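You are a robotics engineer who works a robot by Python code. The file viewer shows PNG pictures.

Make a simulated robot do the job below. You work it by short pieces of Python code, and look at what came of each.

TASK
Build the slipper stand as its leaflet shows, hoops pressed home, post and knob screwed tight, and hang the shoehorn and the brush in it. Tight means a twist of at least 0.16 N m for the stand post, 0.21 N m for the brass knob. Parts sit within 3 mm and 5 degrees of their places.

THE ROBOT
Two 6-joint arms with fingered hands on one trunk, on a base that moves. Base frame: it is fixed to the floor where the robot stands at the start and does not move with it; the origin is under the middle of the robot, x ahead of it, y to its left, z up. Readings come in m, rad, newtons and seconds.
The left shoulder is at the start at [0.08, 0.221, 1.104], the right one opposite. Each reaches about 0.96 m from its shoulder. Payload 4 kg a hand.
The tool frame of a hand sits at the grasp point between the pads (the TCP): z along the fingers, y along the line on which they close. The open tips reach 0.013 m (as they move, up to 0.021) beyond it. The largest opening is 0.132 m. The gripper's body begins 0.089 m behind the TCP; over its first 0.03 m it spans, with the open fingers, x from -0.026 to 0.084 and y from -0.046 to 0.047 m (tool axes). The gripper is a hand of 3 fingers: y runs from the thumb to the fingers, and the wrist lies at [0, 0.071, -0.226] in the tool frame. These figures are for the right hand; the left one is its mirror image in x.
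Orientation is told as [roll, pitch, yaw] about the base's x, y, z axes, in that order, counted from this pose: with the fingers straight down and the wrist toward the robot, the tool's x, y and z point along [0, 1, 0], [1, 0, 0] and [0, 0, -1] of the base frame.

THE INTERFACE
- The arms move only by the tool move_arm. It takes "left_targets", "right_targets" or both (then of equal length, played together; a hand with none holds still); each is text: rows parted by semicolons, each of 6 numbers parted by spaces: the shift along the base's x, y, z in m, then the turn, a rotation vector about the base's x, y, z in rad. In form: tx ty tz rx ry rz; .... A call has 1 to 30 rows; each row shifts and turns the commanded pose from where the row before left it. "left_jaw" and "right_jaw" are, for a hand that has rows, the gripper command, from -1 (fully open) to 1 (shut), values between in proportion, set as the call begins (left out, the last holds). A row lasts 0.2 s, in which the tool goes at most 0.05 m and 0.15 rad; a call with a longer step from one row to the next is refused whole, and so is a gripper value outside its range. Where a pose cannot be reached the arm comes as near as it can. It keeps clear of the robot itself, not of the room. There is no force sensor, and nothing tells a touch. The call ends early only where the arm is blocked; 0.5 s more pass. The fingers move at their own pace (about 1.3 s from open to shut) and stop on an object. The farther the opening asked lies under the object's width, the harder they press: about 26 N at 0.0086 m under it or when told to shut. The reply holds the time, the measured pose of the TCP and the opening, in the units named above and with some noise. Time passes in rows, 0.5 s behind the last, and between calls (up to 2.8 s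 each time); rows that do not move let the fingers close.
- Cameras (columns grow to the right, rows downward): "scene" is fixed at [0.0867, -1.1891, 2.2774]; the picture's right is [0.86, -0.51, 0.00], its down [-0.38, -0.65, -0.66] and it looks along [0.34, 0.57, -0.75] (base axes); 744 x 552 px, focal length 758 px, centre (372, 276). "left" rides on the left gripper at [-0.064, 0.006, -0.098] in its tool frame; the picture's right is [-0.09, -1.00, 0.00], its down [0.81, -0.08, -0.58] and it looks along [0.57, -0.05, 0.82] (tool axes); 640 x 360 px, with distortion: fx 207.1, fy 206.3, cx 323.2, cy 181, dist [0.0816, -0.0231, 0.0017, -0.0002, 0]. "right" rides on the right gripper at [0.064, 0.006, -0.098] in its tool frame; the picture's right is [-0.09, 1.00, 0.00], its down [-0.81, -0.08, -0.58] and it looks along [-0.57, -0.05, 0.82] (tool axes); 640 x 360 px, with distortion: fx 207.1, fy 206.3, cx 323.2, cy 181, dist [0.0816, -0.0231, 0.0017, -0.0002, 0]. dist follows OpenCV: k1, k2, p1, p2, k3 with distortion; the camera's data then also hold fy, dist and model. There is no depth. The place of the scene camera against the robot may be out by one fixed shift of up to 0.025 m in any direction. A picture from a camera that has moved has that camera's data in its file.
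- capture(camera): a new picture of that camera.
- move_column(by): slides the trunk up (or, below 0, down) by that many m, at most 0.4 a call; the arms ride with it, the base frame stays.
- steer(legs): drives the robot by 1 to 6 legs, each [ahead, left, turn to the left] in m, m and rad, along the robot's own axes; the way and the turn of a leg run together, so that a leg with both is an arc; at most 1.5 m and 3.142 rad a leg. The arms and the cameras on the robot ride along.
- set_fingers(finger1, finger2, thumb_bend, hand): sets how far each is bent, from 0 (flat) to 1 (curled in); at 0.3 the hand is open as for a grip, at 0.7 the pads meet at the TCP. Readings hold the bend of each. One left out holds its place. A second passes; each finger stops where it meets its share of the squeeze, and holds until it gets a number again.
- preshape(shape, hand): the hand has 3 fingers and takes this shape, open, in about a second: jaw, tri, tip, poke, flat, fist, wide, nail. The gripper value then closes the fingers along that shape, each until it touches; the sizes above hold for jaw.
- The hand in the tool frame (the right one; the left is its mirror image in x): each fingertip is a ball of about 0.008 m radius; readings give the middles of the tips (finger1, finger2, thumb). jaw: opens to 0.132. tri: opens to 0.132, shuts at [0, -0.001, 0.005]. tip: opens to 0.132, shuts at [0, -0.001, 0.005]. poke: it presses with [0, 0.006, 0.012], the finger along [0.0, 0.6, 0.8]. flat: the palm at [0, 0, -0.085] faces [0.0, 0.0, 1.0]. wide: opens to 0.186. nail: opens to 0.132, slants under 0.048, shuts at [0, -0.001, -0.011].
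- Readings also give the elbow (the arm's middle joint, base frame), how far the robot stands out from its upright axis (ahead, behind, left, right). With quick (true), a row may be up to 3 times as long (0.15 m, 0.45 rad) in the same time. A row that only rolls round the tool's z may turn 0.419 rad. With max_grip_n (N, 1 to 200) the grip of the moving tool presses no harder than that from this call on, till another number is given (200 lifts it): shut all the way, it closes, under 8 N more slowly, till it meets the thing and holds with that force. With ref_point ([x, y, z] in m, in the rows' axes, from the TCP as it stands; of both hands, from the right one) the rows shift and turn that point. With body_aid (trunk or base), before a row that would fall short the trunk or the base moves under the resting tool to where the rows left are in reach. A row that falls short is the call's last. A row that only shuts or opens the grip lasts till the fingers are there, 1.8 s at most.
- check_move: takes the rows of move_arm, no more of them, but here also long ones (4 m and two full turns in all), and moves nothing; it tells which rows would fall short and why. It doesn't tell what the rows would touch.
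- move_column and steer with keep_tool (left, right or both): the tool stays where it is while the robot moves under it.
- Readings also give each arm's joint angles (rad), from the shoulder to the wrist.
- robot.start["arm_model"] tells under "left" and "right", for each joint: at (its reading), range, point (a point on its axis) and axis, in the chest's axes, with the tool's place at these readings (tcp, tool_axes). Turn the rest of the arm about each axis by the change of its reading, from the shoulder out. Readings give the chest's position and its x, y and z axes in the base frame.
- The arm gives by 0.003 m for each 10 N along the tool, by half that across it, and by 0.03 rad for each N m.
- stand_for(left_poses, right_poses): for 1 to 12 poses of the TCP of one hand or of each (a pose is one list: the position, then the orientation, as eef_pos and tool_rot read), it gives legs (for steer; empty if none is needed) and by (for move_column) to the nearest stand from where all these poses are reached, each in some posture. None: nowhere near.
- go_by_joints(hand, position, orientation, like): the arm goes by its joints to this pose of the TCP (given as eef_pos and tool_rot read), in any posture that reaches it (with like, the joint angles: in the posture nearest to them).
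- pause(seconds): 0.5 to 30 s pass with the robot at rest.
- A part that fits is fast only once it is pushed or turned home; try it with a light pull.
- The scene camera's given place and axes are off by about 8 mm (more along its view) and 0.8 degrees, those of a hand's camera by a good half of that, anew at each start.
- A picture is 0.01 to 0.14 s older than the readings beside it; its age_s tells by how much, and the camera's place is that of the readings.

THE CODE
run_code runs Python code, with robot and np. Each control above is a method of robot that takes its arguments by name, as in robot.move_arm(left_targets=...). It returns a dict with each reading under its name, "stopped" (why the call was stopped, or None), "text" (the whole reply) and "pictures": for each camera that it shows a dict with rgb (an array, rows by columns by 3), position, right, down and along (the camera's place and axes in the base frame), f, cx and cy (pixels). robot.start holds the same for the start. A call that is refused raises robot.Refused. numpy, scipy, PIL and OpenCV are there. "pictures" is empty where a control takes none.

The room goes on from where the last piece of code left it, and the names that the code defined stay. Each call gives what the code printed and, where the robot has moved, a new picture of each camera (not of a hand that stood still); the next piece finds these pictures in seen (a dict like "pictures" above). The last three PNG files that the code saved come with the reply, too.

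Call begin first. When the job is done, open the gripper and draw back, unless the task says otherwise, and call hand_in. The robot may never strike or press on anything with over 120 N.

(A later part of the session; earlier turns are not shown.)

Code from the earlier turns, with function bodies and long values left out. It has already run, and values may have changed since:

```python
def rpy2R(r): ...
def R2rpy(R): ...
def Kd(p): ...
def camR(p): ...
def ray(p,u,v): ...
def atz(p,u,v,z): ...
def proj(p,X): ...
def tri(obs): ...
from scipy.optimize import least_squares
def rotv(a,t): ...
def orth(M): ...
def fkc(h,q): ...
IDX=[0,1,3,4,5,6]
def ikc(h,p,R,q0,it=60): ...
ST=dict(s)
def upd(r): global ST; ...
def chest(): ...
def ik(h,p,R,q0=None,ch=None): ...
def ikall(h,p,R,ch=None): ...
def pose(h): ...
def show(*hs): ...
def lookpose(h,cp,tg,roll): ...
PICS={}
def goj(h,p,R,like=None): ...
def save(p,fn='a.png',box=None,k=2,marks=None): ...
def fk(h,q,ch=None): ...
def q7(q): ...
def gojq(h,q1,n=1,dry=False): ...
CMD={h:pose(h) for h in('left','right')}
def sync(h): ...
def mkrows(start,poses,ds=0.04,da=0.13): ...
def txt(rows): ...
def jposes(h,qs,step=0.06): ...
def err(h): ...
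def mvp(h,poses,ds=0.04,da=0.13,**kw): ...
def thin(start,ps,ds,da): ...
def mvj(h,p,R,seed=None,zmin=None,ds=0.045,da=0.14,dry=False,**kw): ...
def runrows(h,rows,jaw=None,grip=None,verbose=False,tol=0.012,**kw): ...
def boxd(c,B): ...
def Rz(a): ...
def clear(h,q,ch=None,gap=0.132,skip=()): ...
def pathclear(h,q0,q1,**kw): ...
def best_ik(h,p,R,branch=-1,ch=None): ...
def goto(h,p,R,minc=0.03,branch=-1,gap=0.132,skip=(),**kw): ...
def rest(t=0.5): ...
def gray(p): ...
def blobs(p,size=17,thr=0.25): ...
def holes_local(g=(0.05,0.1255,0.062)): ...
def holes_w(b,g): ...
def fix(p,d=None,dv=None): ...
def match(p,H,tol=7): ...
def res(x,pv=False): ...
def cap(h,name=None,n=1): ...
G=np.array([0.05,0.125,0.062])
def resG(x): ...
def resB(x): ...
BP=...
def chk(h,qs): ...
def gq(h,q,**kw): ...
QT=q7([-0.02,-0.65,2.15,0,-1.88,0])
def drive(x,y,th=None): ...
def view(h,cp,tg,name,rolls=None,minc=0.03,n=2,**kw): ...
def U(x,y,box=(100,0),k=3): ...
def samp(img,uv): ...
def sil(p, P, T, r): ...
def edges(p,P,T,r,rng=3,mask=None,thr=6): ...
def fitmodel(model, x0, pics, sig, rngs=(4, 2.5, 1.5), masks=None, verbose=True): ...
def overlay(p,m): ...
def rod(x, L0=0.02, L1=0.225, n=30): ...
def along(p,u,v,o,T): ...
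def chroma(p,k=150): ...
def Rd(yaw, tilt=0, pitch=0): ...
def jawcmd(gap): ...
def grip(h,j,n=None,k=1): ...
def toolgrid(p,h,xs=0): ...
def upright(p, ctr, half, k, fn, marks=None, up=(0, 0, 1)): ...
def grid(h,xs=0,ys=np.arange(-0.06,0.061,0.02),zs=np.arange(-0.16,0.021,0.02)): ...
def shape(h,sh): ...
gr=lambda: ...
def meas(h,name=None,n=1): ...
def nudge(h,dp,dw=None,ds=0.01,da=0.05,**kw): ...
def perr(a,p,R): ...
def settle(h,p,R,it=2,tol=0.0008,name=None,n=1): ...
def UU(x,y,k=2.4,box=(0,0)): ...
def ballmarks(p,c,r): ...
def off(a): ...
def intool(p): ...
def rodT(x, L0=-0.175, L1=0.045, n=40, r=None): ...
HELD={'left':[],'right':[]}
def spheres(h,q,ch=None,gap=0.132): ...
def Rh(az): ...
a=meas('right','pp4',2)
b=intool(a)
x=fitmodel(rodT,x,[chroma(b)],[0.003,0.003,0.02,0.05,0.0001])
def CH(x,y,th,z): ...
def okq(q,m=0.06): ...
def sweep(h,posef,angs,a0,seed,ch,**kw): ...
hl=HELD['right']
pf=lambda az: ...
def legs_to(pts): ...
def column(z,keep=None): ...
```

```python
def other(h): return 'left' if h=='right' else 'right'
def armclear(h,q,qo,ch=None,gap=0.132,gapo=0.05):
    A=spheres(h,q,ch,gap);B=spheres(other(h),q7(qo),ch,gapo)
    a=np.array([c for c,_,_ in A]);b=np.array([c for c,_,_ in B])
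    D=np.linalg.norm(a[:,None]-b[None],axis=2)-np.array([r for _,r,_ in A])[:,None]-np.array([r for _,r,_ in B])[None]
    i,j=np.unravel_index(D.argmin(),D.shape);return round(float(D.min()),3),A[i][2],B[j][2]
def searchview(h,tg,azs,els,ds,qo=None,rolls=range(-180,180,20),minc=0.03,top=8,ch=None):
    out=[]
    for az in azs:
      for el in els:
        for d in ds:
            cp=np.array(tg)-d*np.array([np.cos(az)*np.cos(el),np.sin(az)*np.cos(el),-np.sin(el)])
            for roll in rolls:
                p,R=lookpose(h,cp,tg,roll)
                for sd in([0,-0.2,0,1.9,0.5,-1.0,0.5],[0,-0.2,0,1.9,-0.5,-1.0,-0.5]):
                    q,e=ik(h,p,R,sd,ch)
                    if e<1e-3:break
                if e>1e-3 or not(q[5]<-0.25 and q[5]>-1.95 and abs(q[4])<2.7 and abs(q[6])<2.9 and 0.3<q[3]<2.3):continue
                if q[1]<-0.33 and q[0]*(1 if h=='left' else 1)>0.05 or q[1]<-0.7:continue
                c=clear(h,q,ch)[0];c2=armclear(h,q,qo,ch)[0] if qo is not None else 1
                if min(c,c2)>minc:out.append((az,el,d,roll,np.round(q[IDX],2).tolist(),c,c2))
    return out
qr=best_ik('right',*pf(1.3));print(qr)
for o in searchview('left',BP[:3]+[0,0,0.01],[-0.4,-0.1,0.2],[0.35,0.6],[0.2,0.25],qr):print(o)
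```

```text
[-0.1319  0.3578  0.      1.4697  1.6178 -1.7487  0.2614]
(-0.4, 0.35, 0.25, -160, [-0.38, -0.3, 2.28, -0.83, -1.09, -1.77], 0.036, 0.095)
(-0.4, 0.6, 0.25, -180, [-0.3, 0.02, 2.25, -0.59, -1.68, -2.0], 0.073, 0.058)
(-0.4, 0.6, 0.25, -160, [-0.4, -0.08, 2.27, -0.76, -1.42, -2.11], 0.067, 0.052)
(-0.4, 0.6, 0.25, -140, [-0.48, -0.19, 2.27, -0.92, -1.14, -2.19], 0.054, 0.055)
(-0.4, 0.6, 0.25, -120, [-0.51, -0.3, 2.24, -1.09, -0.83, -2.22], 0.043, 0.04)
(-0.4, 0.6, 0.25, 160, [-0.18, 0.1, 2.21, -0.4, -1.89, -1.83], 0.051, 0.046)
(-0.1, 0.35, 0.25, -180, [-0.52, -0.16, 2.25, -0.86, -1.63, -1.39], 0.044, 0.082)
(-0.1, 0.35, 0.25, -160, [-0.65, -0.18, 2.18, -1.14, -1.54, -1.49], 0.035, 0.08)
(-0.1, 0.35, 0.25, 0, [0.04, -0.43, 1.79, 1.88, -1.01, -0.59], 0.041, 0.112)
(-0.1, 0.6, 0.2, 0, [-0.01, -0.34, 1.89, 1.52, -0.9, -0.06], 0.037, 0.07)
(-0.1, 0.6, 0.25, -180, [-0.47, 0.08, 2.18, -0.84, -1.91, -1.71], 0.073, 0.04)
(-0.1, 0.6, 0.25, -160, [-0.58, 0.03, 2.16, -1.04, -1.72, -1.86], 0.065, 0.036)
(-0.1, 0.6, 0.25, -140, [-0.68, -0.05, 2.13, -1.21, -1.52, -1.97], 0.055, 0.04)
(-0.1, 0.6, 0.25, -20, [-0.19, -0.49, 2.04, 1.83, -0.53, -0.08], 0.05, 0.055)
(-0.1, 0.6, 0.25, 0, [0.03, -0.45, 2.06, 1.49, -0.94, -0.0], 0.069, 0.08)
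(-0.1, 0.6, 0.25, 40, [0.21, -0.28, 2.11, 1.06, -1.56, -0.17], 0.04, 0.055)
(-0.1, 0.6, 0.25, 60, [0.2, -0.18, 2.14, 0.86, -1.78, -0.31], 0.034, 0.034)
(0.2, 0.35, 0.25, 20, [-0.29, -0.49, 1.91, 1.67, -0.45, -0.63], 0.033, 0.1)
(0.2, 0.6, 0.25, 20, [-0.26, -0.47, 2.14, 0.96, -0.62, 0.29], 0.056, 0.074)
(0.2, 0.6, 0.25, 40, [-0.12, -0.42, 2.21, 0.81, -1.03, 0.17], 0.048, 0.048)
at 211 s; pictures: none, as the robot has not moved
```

```python
def vpose(h,tg,az,el,d,roll):
    return lookpose(h,np.array(tg)-d*np.array([np.cos(az)*np.cos(el),np.sin(az)*np.cos(el),-np.sin(el)]),tg,roll)
p,R=vpose('left',BP[:3]+[0,0,0.01],-0.1,0.6,0.25,0);QV,e=ik('left',p,R,q7([0.03,-0.45,2.06,1.49,-0.94,0]))
via=[-0.02,-0.66,2.28,0.9,-1.1,0]
print(pathclear('left',ST['left_joint angles'],via),pathclear('left',via,QV),chk('left',[via,QV]))
gq('left',via);gq('left',QV)
def fitboard(pics,b0=None,tol=5,free=False):
    b0=BP.copy() if b0 is None else np.array(b0)
    Ms=[match(p,holes_w(b0,G),tol) for p in pics]
    def rs(x):
        H=holes_w(x[:4],G);o=[[(x[2]-0.831)/0.0007]]
        for i,(p,m) in enumerate(zip(pics,Ms)):
            dv=x[4+6*i:10+6*i]
            if m:o.append(((proj(fix(p,None,dv),H[[j for j,_ in m]])-np.array([u for _,u in m]))/0.12).ravel())
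            o.append(dv/np.r_[[0.0006]*3,[0.001]*3])
        return np.concatenate(o)
    f=least_squares(rs,np.r_[b0,np.zeros(6*len(pics))],x_scale=0.001,loss='soft_l1')
    print('board',f.x[:4],'n',[len(m) for m in Ms],'med',round(np.median(np.abs(f.fun))*0.12,3))
    return f.x[:4],[fix(p,None,f.x[4+6*i:10+6*i]) for i,p in enumerate(pics)]
a=meas('left','lv0',2);b,_=fitboard([a]);print(BP)
```

```text
(0.052, 'h1', 'table') (0.06, 'h2', 'table') ('every row is in reach', 8)
board [0.6238 0.2749 0.8306 0.2262] n [10] med 0.03
[0.6232 0.2752 0.831  0.2246]
at 216 s; pictures: scene, left
```

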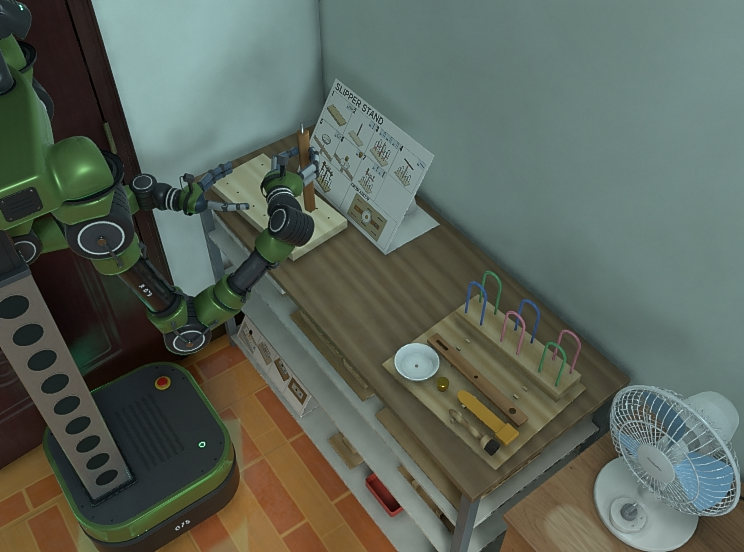

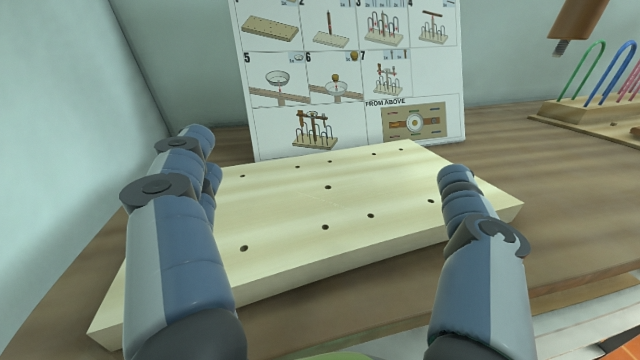

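```python
def rot_between(a,b):
    a=np.array(a,float)/np.linalg.norm(a);b=np.array(b,float)/np.linalg.norm(b);v=np.cross(a,b)
    return rotv(v,np.arctan2(np.linalg.norm(v),a@b))
ax=np.array([1,x[2],x[3]]);ax/=np.linalg.norm(ax);tipT=np.array([0,x[0],x[1]])-0.1955*ax
def postpose(az,tip):
    R=Rh(az)@rot_between(ax,[1,0,0]);return np.array(tip)-R@tipT,R
p,R=postpose(1.3,BP[:3]+[0,0,0.06]);print(p)
q=best_ik('right',p,R);print(q,armclear('right',q,ST['left_joint angles'],gap=0.03,gapo=0.132))
goto('right',p,R,gap=0.026,ds=0.025,da=0.07,minc=0.02)
p,R=postpose(1.3,BP[:3]+[0,0,0.025]);mvp('right',[(p,R)],0.01)
ar=settle('right',p,R,name='pi0',n=2);al=cap('left','pi0l',2)
b,(Ar,Al)=fitboard([ar,al])
def rodV(x,L0=0.016,L1=0.17,n=36):
    T=np.array([x[3],x[4],1.]);T/=np.linalg.norm(T);t=np.linspace(L0,L1,n)[:,None]
    return [(x[:3]+t*T,np.tile(T,(n,1)),x[5])]
xv=fitmodel(rodV,[*(BP[:3]+[0,0,0.025]),0,0,0.0136],[chroma(Ar),chroma(Al)],[0.005,0.005,0.0001,0.03,0.03,0.001]);print(xv,xv[:3]-b[:3])
save(Al,box=(240,20,420,220),k=6,marks=overlay(Al,rodV(xv)));save(Ar,'b.png',box=(240,160,420,360),k=5,marks=overlay(Ar,rodV(xv)))
```

```text
[0.6222 0.2675 1.0868]
[-0.1304  0.4123  0.      1.6239  1.6291 -1.7495  0.4899] (0.106, 'held', 'h0')
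board [0.6238 0.2751 0.8309 0.2251] n [5, 7] med 0.036
n 137 med 0.15400302102444843
[ 0.6227  0.2745  0.856  -0.0021 -0.0023  0.0132] [-0.0011 -0.0006  0.0251]
at 223 s; pictures: scene, right, a.png, b.png
```

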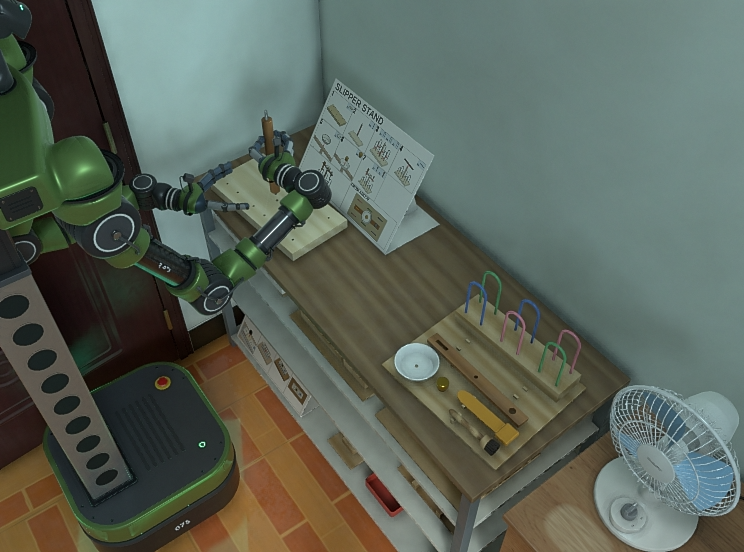

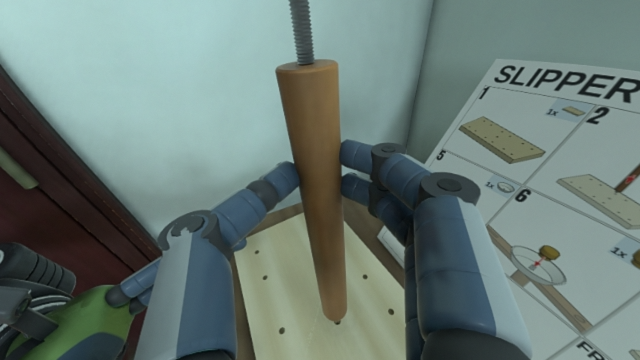

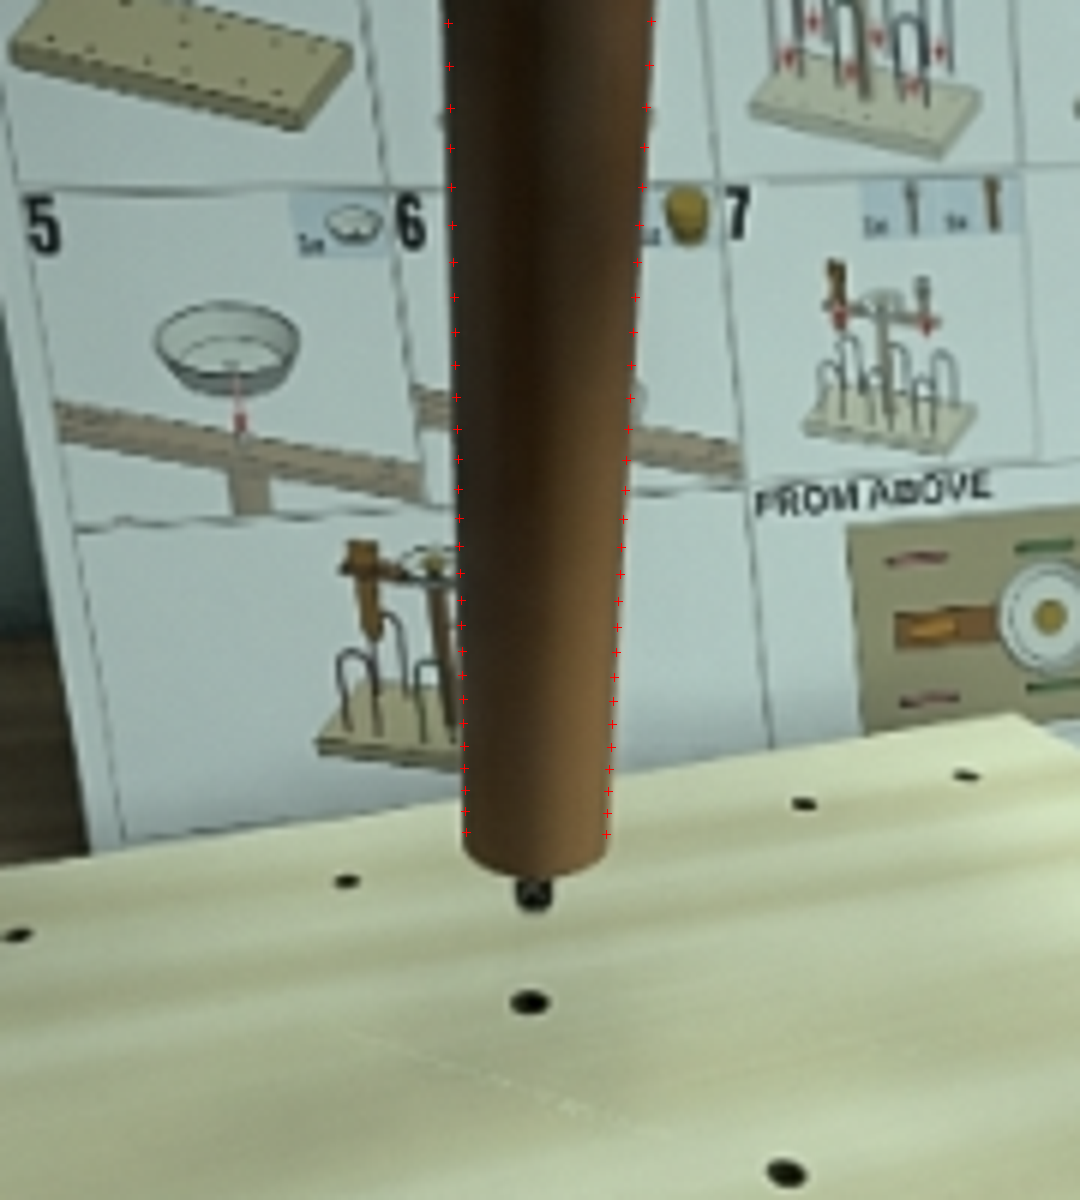

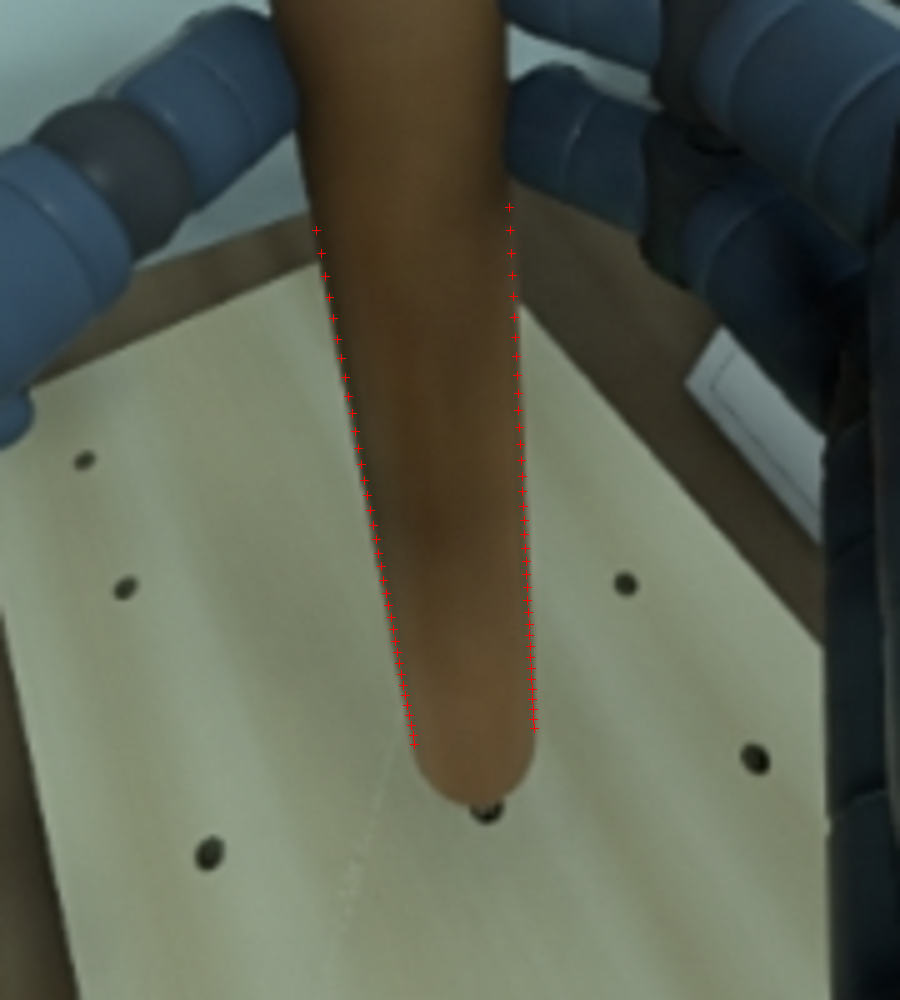

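```python
_match=match
SKIP={0}
def match(p,H,tol=7): return [(j,u) for j,u in _match(p,H,tol) if j not in SKIP]
def postmeas(name=None,use_r=True,z0=None):
    ar=meas('right',name,2);al=cap('left',None if name is None else name+'l',2)
    b,(Ar,Al)=fitboard([ar,al])
    tp=ar['tp']+ar['tR']@tipT
    xv=fitmodel(rodV,[*tp,0,0,0.0134],[chroma(Ar),chroma(Al)],[0.005,0.005,0.0001,0.03,0.03,0.001],verbose=False)
    print('tip-hole mm',np.round((xv[:3]-b[:3])*1000,2),'tilt',xv[3:5],'r',xv[5].round(4),'off',off(ar),ST['right_finger_gap'])
    return xv,b,Ar,Al
o=np.r_[xv[:2],0];print('tip z (front rim)',along(Al,*U(534,911,(240,20),6),o-np.array([0.003,0,0]),np.array([0,0,1.])),'shoulder z',along(Al,*U(534,879,(240,20),6),o-np.array([0.0132,0,0]),np.array([0,0,1.])))
nudge('right',[0.0011,0.0006,-0.021],ds=0.007)
xv,b,Ar,Al=postmeas('pi1')
upright(Al,b[:3]+[0,0,0.015],(0.03,0.025),14,'a.png',[b[:3],xv[:3]])
```

```text
tip z (front rim) 0.8559153414528928 shoulder z 0.8689958197545402
board [0.6233 0.275  0.8309 0.2259] n [5, 6] med 0.038
tip-hole mm [0.58 0.38 4.83] tilt [-0.0001 -0.0021] r 0.0133 off (array([-2.3,  0.1,  1.1]), array([ 2.6,  2.7, -2. ])) 0.0246
at 225 s; pictures: scene, right, a.png
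```

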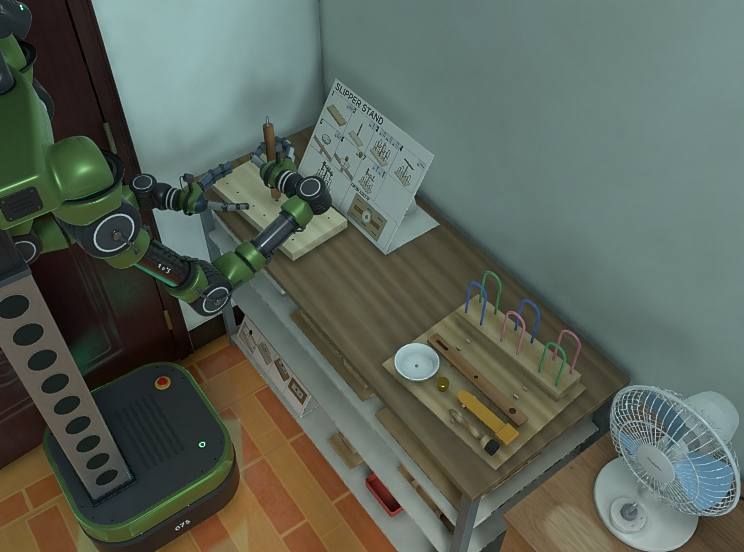

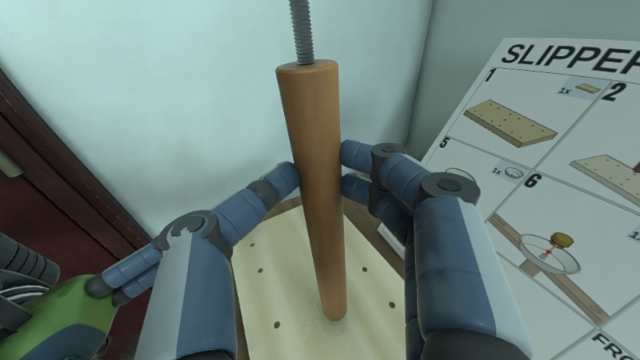

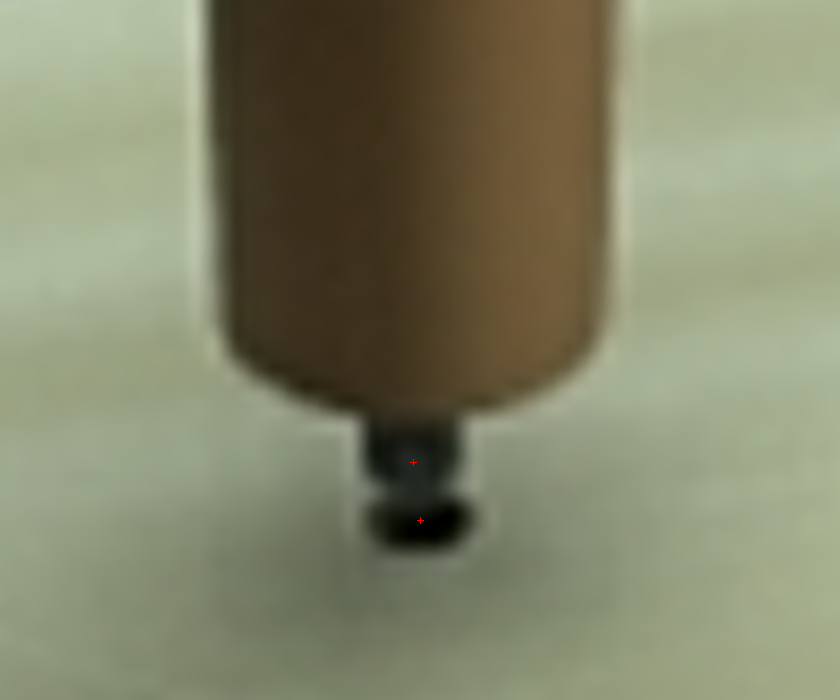

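```python
def rimz(p,c,r,z0,rng=0.008,angs=None,chrom=False):
    # height of a lower rim (front arc) of an upright cylinder at c
    v=p['position'][:2]-c[:2];a0=np.arctan2(v[1],v[0]);img=np.asarray((chroma(p) if chrom else p)['rgb'],float)
    zs=np.arange(z0-rng,z0+rng,0.0001);out=[]
    for da in (np.radians([-55,-45,-35,35,45,55]) if angs is None else angs):
        X=np.c_[np.full(len(zs),c[0]+r*np.cos(a0+da)),np.full(len(zs),c[1]+r*np.sin(a0+da)),zs]
        v=samp(img,proj(p,X));g=np.linalg.norm(v[14:]-v[:-14],axis=1);w=np.clip(g-0.75*g.max(),0,None)
        out.append((w@zs[7:-7])/w.sum())
    return np.median(out)
print('gap',rimz(Al,xv,0.0132,0.848)-b[2])
for d in([-0.0005,-0.0004,-0.004],[0,0,-0.002],[0,0,-0.002]):
    nudge('right',d,ds=0.002);xv,b,Ar,Al=postmeas('pi2');print('gap',rimz(Al,xv,0.0132,0.842)-b[2],CMD['right'][0])
upright(Al,b[:3]+[0,0,0.015],(0.03,0.025),14,'a.png',[b[:3],xv[:3]])
```

```text
gap 0.01739964645347647
board [0.6241 0.275  0.8308 0.2254] n [5, 6] med 0.035
tip-hole mm [ 0.43 -0.08  0.05] tilt [-0.0016 -0.0028] r 0.0133 off (array([-0.8,  0.3,  0.6]), array([ 2.2,  0.9, -3.8])) 0.0246
gap 0.012722898400064353 [0.6244 0.2671 1.0262]
board [0.6235 0.2747 0.8307 0.2252] n [5, 6] med 0.035
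tip-hole mm [ 0.12 -0.08 -2.18] tilt [-0.     -0.0024] r 0.0133 off (array([-2., -0.,  0.]), array([ 2.2,  2.3, -3.2])) 0.0246
gap 0.010927069045231774 [0.6244 0.2671 1.0242]
board [0.624  0.2749 0.8308 0.2251] n [5, 6] med 0.041
tip-hole mm [-0.32 -0.12 -4.21] tilt [-0.0005 -0.0022] r 0.0133 off (array([-1.5,  0.2,  0.2]), array([ 1.8,  1.4, -4.4])) 0.0246
gap 0.008578532182518916 [0.6244 0.2671 1.0222]
at 228 s; pictures: scene, right, a.png
```

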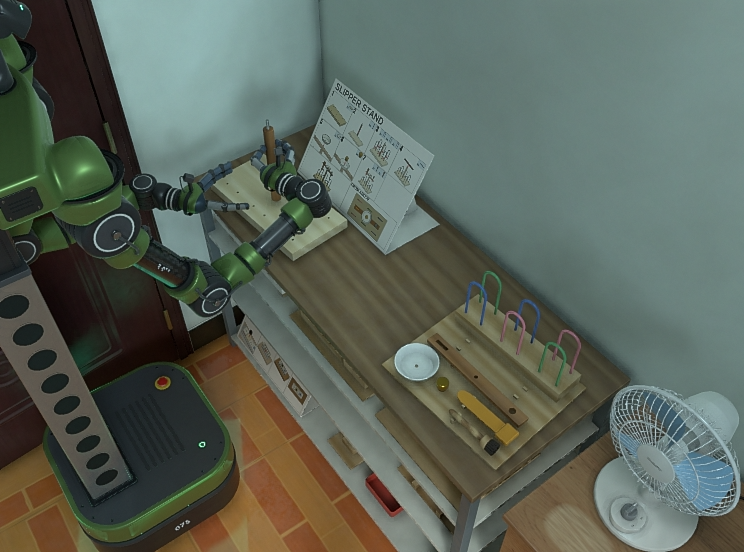

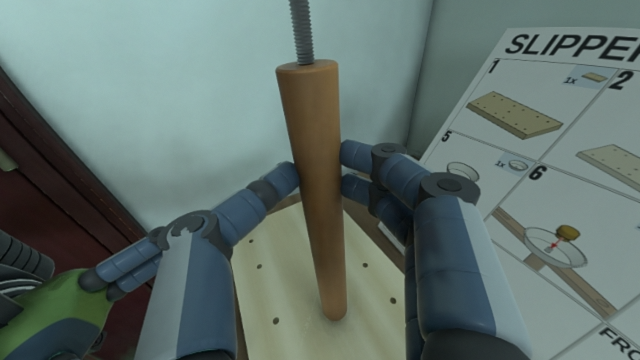

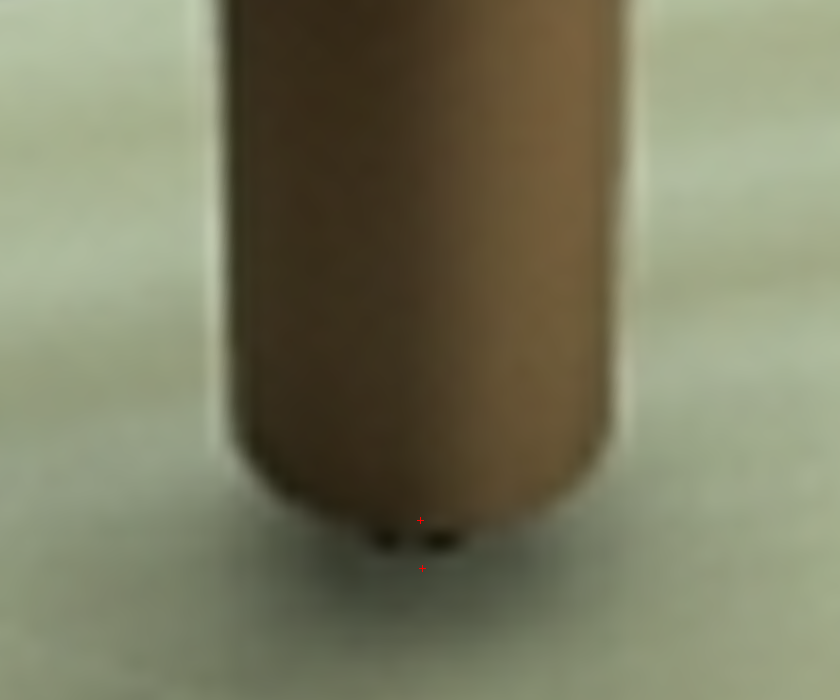

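```python
g0=0.00858
for i in range(4):
    nudge('right',[0,0,-0.0015],ds=0.0015);xv,b,Ar,Al=postmeas('pi3');g=rimz(Al,xv,0.0132,0.837)-b[2];print('gap',g,CMD['right'][0])
    if g0-g<0.0007:break
    g0=g
upright(Al,b[:3]+[0,0,0.015],(0.03,0.025),14,'a.png',[b[:3],xv[:3]])
```

```text
board [0.6234 0.2749 0.8307 0.2257] n [5, 6] med 0.044
tip-hole mm [-0.07 -0.3  -5.46] tilt [-0.0005 -0.0031] r 0.0133 off (array([-2.2, -0.2,  0.5]), array([ 2.4,  2.1, -2.9])) 0.0246
gap 0.007441123636169222 [0.6244 0.2671 1.0207]
board [0.6237 0.2741 0.8313 0.2247] n [5, 6] med 0.027
tip-hole mm [ 0.17 -0.   -6.59] tilt [-0.0006 -0.0006] r 0.0133 off (array([-1.6, -0.6,  1.3]), array([ 1.3,  1.5, -2.1])) 0.0245
gap 0.005155113603009354 [0.6244 0.2671 1.0192]
board [0.6239 0.2745 0.8312 0.2246] n [5, 6] med 0.022
tip-hole mm [ 0.14 -0.02 -7.21] tilt [-0.0005 -0.0009] r 0.0132 off (array([-1.5,  0.3,  2.1]), array([ 1.4,  1.8, -4.2])) 0.0247
gap 0.005474878078717715 [0.6244 0.2671 1.0177]
at 232 s; pictures: scene, a.png
```

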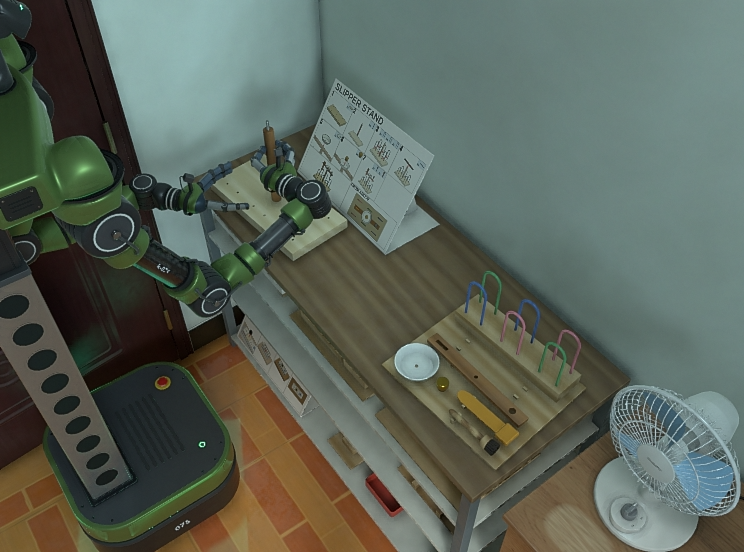

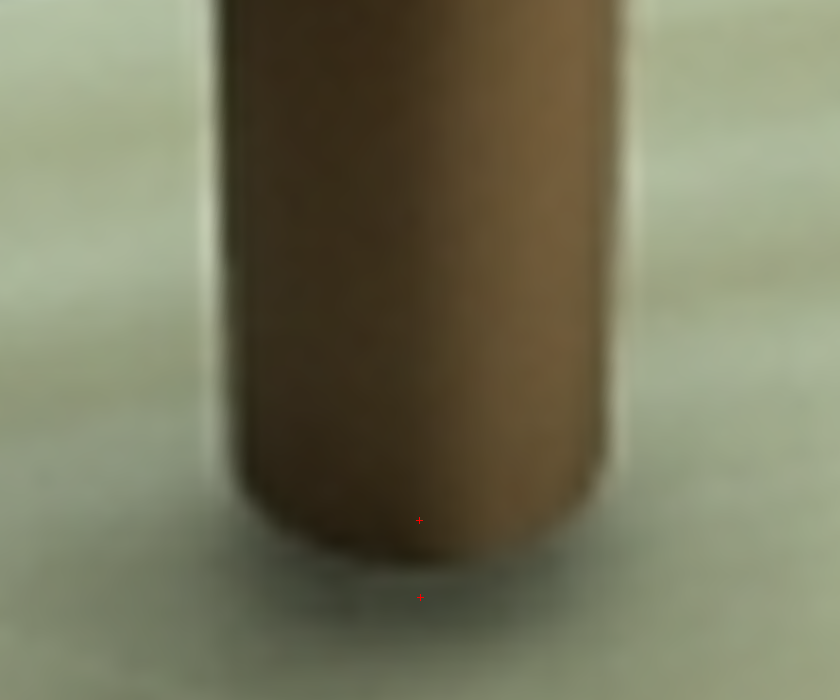

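```python
BP=np.array([0.6237,0.2748,0.831,0.2251])
gq('left',via);gq('left',QT)
AX=np.r_[BP[:2],0]
def about(p,R,c,ang,dz=0):
    Q=Rz(ang);c=np.r_[c[:2],0];return Q@(p-c)+c+[0,0,dz],Q@R
a=meas('right');p0,R0_=a['mp'].copy(),a['mR'].copy();print(off(a),'post in tool',R0_.T@(np.r_[BP[:2],p0[2]]-p0))
for az in np.arange(1.3,-0.81,-0.3):
    p,R=about(p0,R0_,AX,az-1.3);q=best_ik('right',p,R);print(round(az,1),q[IDX],clear('right',q,gap=0.04),armclear('right',q,ST['left_joint angles'],gap=0.04,gapo=0.132))
def turn(h,c,ang,step=0.07,dz=0,corr=None,**kw):
    p,R=CMD[h];n=int(np.ceil(abs(ang)/step));ps=[]
    for i in range(1,n+1):
        pp,RR=about(p,R,c,ang*i/n,dz*i/n)
        if corr is not None: pp=pp+np.array(corr)*i/n
        ps.append((pp,RR))
    return mvp(h,ps,0.049,0.149,**kw)
```

```text
(array([-1.6,  0.3,  2.1]), array([ 0.9,  2.1, -4.3])) post in tool [ 0.0003 -0.0012  0.0073]
1.3 [-0.1294  0.3605  1.5042  1.5976 -1.756   0.3162] (-0.017, 'held', 'board') (0.26, 'fa0.00', 'h10')
1.0 [-0.1885  0.184   1.753   1.4813 -1.4186  0.3979] (-0.017, 'held', 'board') (0.257, 'h6', 'h10')
0.7 [-0.3133  0.0519  1.9178  1.2825 -1.0376  0.5094] (-0.017, 'held', 'board') (0.23, 'h7', 'h10')
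0.4 [-0.497  -0.0094  1.9877  0.895  -0.6446  0.7945] (-0.017, 'held', 'board') (0.184, 'h9', 'h10')
0.1 [-0.6919  0.0204  1.9542 -0.0164 -0.4323  1.6085] (-0.017, 'held', 'board') (0.12, 'h10', 'h10')
-0.2 [-0.8403  0.1307  1.8219 -0.8832 -0.6049  2.3936] (-0.017, 'held', 'board') (0.065, 'h10', 'h10')
-0.5 [-0.9217  0.2936  1.6025 -1.2566 -0.895   2.7168] (-0.017, 'held', 'board') (0.041, 'h10', 'h10')
-0.8 [-0.9459  0.4926  1.2989 -1.4458 -1.1783  2.9126] (-0.017, 'held', 'board') (0.039, 'fa0.75', 'h10')
at 236 s; pictures: scene, left
```

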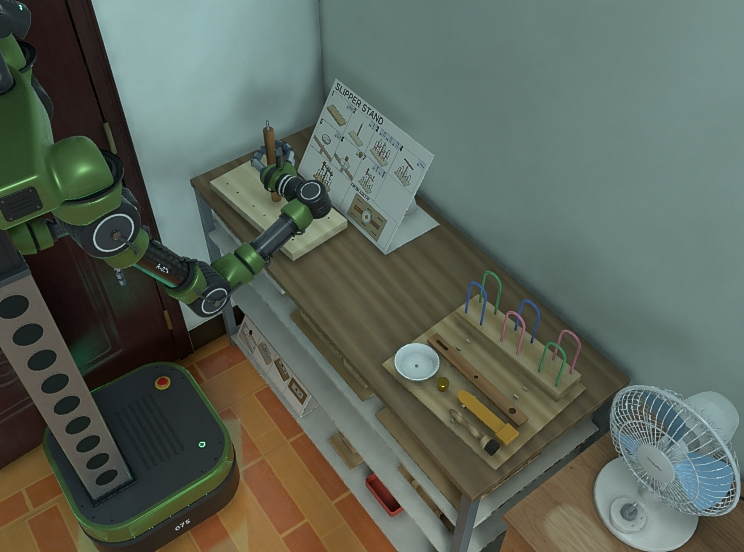

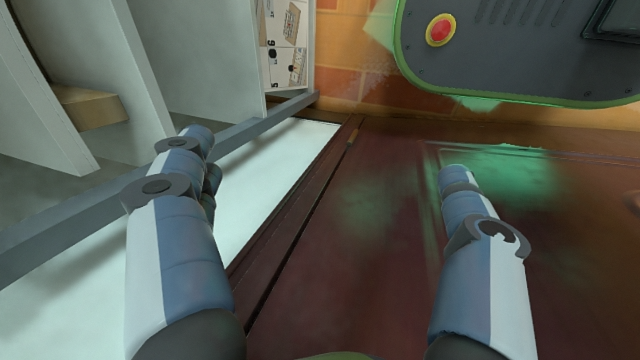

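```python
HELD['right']=[]
def inhand(a):
    b=intool(a);return fitmodel(rodT,x,[chroma(b)],[0.003,0.003,0.03,0.05,0.0001],verbose=False)
def toprow(a):
    # tool x of the post's top edge (near rim), from the hand camera
    b=intool(a);xi=inhand(a);T=np.array([1,xi[2],xi[3]]);xs=np.arange(0.04,0.07,0.0001);out=[]
    img=np.asarray(chroma(b)['rgb'])
    for dy in(-0.009,-0.0075,0.0075,0.009):
        X=np.array([0,xi[0]+dy,xi[1]+np.sqrt(0.0132**2-dy**2)])+xs[:,None]*T
        v=samp(img,proj(b,X));g=np.linalg.norm(v[14:]-v[:-14],axis=1);w=np.clip(g-0.75*g.max(),0,None);out.append((w@xs[7:-7])/w.sum())
    return np.median(out),xi
t0,xi=toprow(a);print('top',t0+a['mp'][2],xi)
az=1.3;corr=np.zeros(3)
for k in range(4):
    o=a['mp']-a['cp'];turn('right',AX-o,-0.45,step=0.05,dz=-0.0001,corr=corr);az-=0.45
    a=meas('right','ps%d'%k,2);p,R=about(p0,R0_,AX,az-1.3);dp,dw=perr(a,p,R);corr=np.r_[dp[:2]*0.7,0]
    t0,xi=toprow(a);print(round(az,2),'err',dp*1000,dw*1000,'off',off(a),'top',t0+a['mp'][2],xi,ST['right_finger_gap']);fitboard([a])
```

```text
top 1.0764364923613956 [-0.001   0.0091  0.0021 -0.0344  0.0136]
0.85 err [ 0.9419 -0.1511  0.6196] [-0.8758  0.2571 -3.1784] off (array([-2.5,  0.4,  1.6]), array([ 2.6,  1.2, -1.1])) top 1.0759732028001432 [-0.0007  0.0097  0.0031 -0.0379  0.0136] 0.0246
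board [0.6231 0.2749 0.8312 0.2249] n [3] med 0.032
0.4 err [ 0.8161  0.5918 -0.2368] [ 3.1968 -1.2515 -5.0279] off (array([-3.2, -0.6,  2.5]), array([-1. ,  1.9,  0.8])) top 1.0764981223537715 [-0.0008  0.0112  0.0044 -0.0274  0.0136] 0.0247
board [0.623  0.2738 0.8312 0.224 ] n [3] med 0.018
-0.05 err [-0.0574 -0.1906  0.337 ] [ 1.4837  2.5274 -3.7692] off (array([-2.7, -0.6,  2.1]), array([ 0.8, -2.9, -0.5])) top 1.075720141517181 [-0.0005  0.0118  0.0034 -0.0225  0.0136] 0.0246
board [0.6241 0.2743 0.8309 0.2248] n [3] med 0.02
-0.5 err [ 0.5486 -1.3451 -0.2142] [-1.284   4.6674 -7.0055] off (array([-3.4,  0.7,  2.7]), array([ 3.1, -6. ,  2.7])) top 1.076279209702629 [-0.0004  0.0115 -0.0015 -0.027   0.0136] 0.0246
board [0.6234 0.2753 0.8313 0.2251] n [2] med 0.013
at 247 s; pictures: scene, right
```

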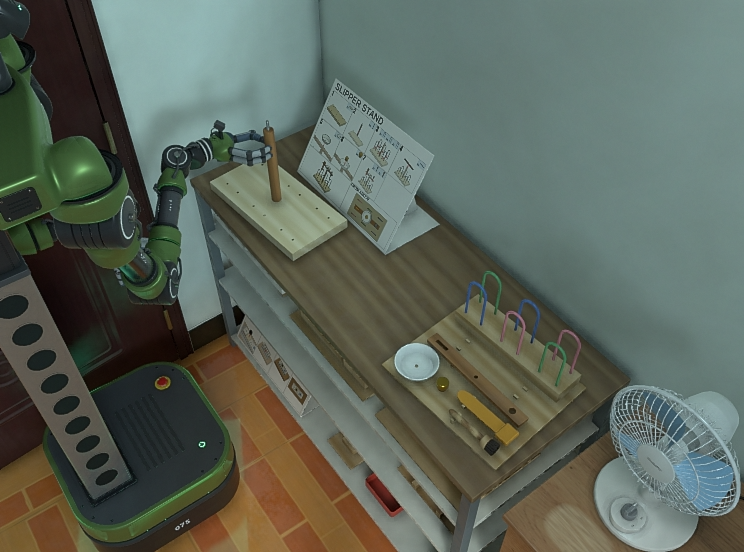

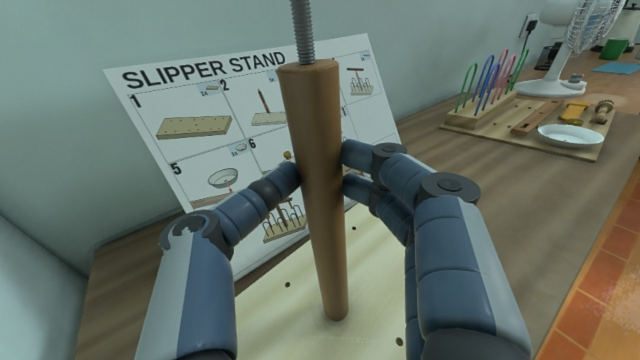

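```python
a0=PICS['ps3'];grip('right',jawcmd(0.034));a=meas('right','ps4',2);t0,xi=toprow(a);print(off(a),t0+a['mp'][2],xi,ST['right_finger_gap'])
save(np.hstack([PICS[n]['rgb'][:,240:400] for n in('pi3','ps3','ps4')]),k=3)
```

```text
(array([-1.2,  0.7,  0.3]), array([ 3.2, -4.3,  1.5])) 1.075603392416316 [ 0.001   0.0101  0.0009 -0.0302  0.0136] 0.0307
at 249 s; pictures: scene, right, a.png
```

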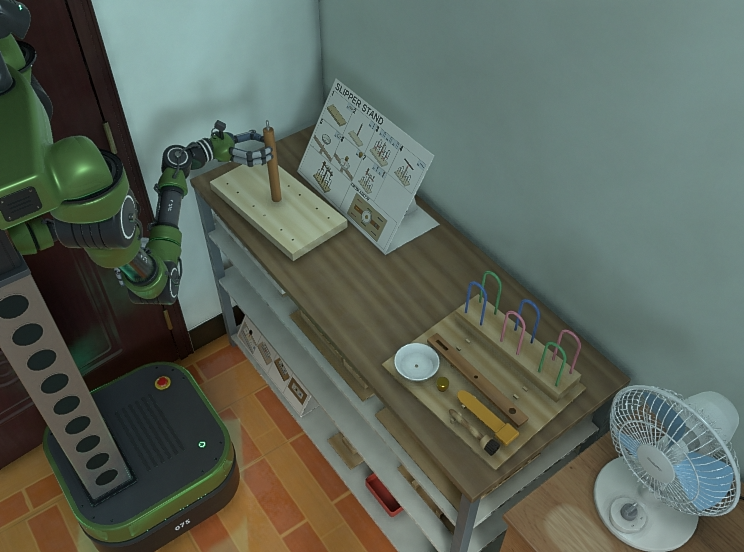

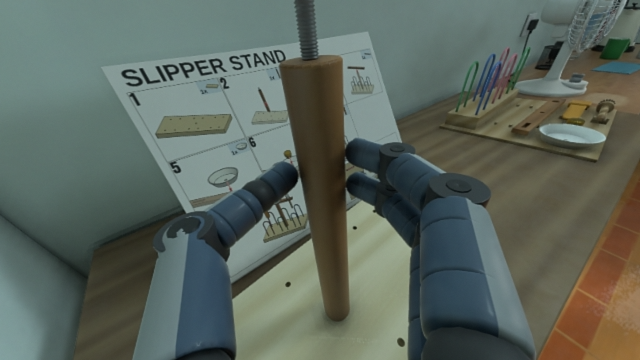

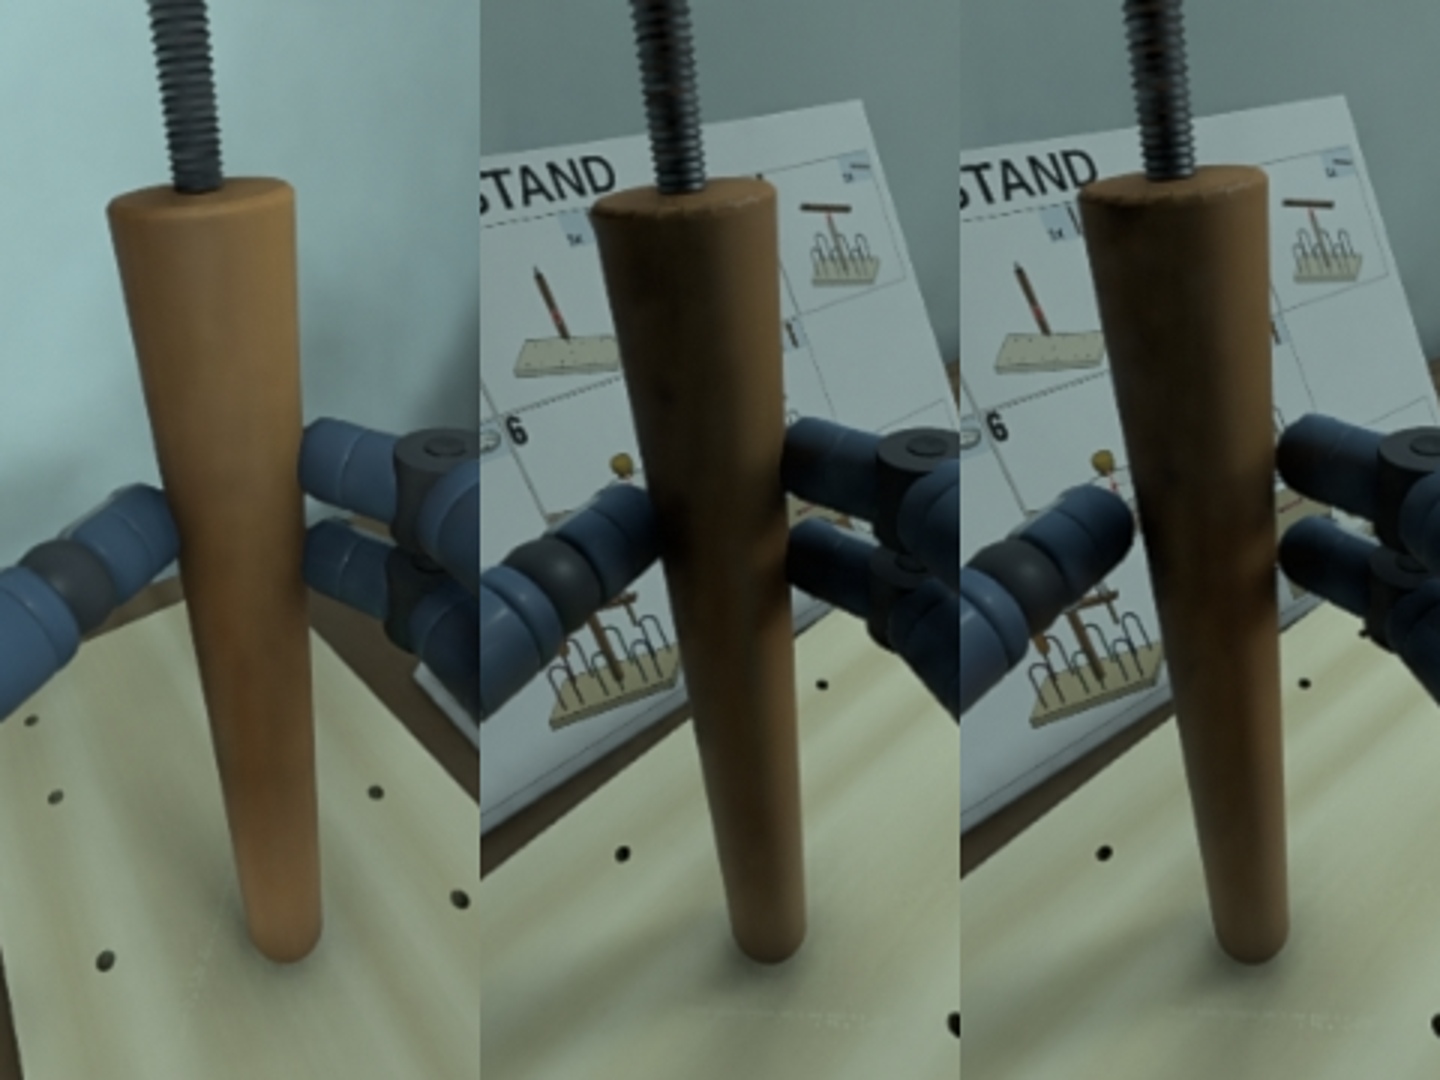

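```python
def spose(az,z=1.012,d=0.005): return np.r_[BP[:2],z]-d*Rh(az)[:,2],Rh(az)
OFF={}
def swing(h,posef,a0,a1,step=0.1,**kw):
    n=int(np.ceil(abs(a1-a0)/step-1e-9));return mvp(h,[posef(a0+(a1-a0)*i/n) for i in range(1,n+1)],0.049,0.149,**kw)
OF=np.array([-0.001,0,0.0003])
cpose=lambda az:(spose(az)[0]-OF,spose(az)[1])
def topz(a):
    b=fix(a);img=np.asarray(chroma(b)['rgb']);zs=np.arange(1.062,1.084,0.0001);out=[]
    f=a['tR'][:,2].copy();f[2]=0;f/=np.linalg.norm(f);l=np.cross([0,0,1],f)
    for dy in(-0.009,-0.0075,0.0075,0.009):
        X=np.r_[BP[:2],0]+l*dy+f*np.sqrt(0.0125**2-dy**2)+zs[:,None]*np.array([0,0,1]);uv=proj(b,X)
        v=samp(img,uv);g=np.linalg.norm(v[14:]-v[:-14],axis=1);w=np.clip(g-0.75*g.max(),0,None);out.append(((w@zs[7:-7])/w.sum(),(w@uv[7:-7,1])/w.sum()))
    return np.mean(out,0)
def byaw(a):
    import io,contextlib
    with contextlib.redirect_stdout(io.StringIO()): b,_=fitboard([a],tol=12)
    return b,len(match(a,holes_w(BP,G),12))
LOG=[]
def back(a0):
    grip('right',jawcmd(0.046));swing('right',cpose,a0,1.35,0.12)
    a=meas('right','st%d'%len(LOG),2);t=topz(a);LOG.append(t);print('start top',t,'off',off(a),byaw(a));return a
def stroke(n,seg=0.3,a1=-0.5):
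    grip('right',1,n);az=1.35;ys=[]
    while az>a1+1e-6:
        nx=max(a1,az-seg);swing('right',cpose,az,nx,0.06);az=nx
        a=meas('right');b,m=byaw(a);ys.append((round(b[3],3),m))
        if abs(b[3]-BP[3])>0.015 or m<2: print('BOARD',b,m);break
    print('az',round(az,2),ys,ST['right_finger_gap'],off(a));return az
grip('right',jawcmd(0.046));mvp('right',[cpose(-0.5)],0.004)
back(-0.5)
for k in range(2):
    az=stroke(10)
    if az>-0.49:break
    back(az)
```

```text
start top [ 1.0749 45.8536] off (array([-1.2,  0.1,  0.7]), array([5. , 4.2, 1.6])) (array([0.6227, 0.2756, 0.8309, 0.2243]), 5)
BOARD [0.623  0.2741 0.831  0.2252] 1
az 0.15 [(np.float64(0.226), 5), (np.float64(0.223), 3), (np.float64(0.224), 3), (np.float64(0.225), 1)] 0.0234 (array([-2.3, -0.3,  0.9]), array([ 4.2, -2.9,  1.3]))
at 264 s; pictures: scene, right
```

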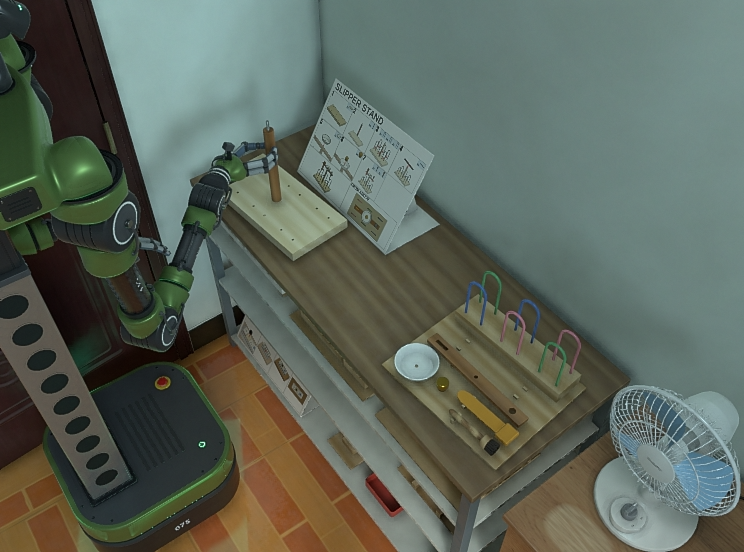

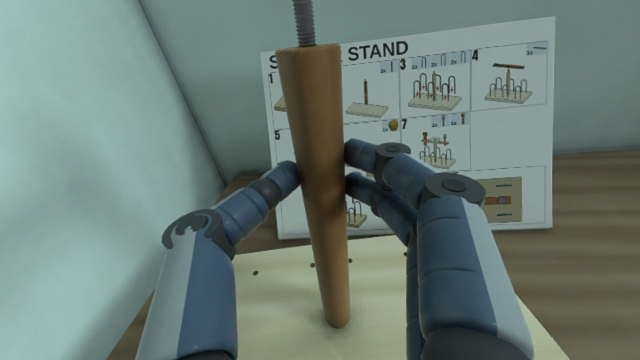

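```python
def bdev(a):
    H=holes_w(BP,G);m=match(a,H,14)
    if not m:return 99
    return float(np.median(np.linalg.norm(proj(fix(a),H[[j for j,_ in m]])-np.array([u for _,u in m]),axis=1)))
def stroke(n,seg=0.3,a1=-0.5,az=1.35,close=True):
    if close:grip('right',1,n)
    ys=[]
    while az>a1+1e-6:
        nx=max(a1,az-seg);swing('right',cpose,az,nx,0.06);az=nx
        a=meas('right');d=bdev(a);ys.append(round(d,1))
        if d>2.5: print('BOARD',d,byaw(a));break
    print('az',round(az,2),ys,ST['right_finger_gap'],off(a),inhand(a)[:4]);return az
az=stroke(10,az=0.15,close=False);back(az)
for k in range(2):
    az=stroke(10,0.37)
    if az>-0.49:break
    back(az)
```

```text
az -0.5 [1.1, 1.1, 1.4] 0.0223 (array([-2.3,  0.1,  1.3]), array([ 1.9, -0.9,  1.2])) [ 0.0006  0.0083 -0.0044  0.0012]
start top [ 1.075  46.7893] off (array([-0.4,  0.6,  1. ]), array([ 4. ,  0.2, -2. ])) (array([0.6244, 0.2748, 0.8311, 0.2238]), 5)
az -0.5 [0.4, 0.9, 0.3, 0.3, 1.9] 0.0233 (array([0.2, 0.3, 2.3]), array([-2.2, -2. , -4.8])) [0.0006 0.0078 0.0002 0.0042]
start top [ 1.0768 49.4196] off (array([-1.5,  0.1,  3.3]), array([ 6.7,  2.2, -7.8])) (array([0.6227, 0.2745, 0.8327, 0.2247]), 5)
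az -0.5 [0.4, 0.5, 1.0, 0.5, 0.8] 0.022 (array([-1.5,  0.1,  1.6]), array([ 0.8, -5. , -6.3])) [ 0.0005  0.0077 -0.0033  0.0057]
start top [ 1.0737 48.1281] off (array([-2.2,  1. ,  0.5]), array([  4.6,   2.4, -10.6])) (array([0.6227, 0.2745, 0.8308, 0.2258]), 5)
at 313 s; pictures: scene, right
```

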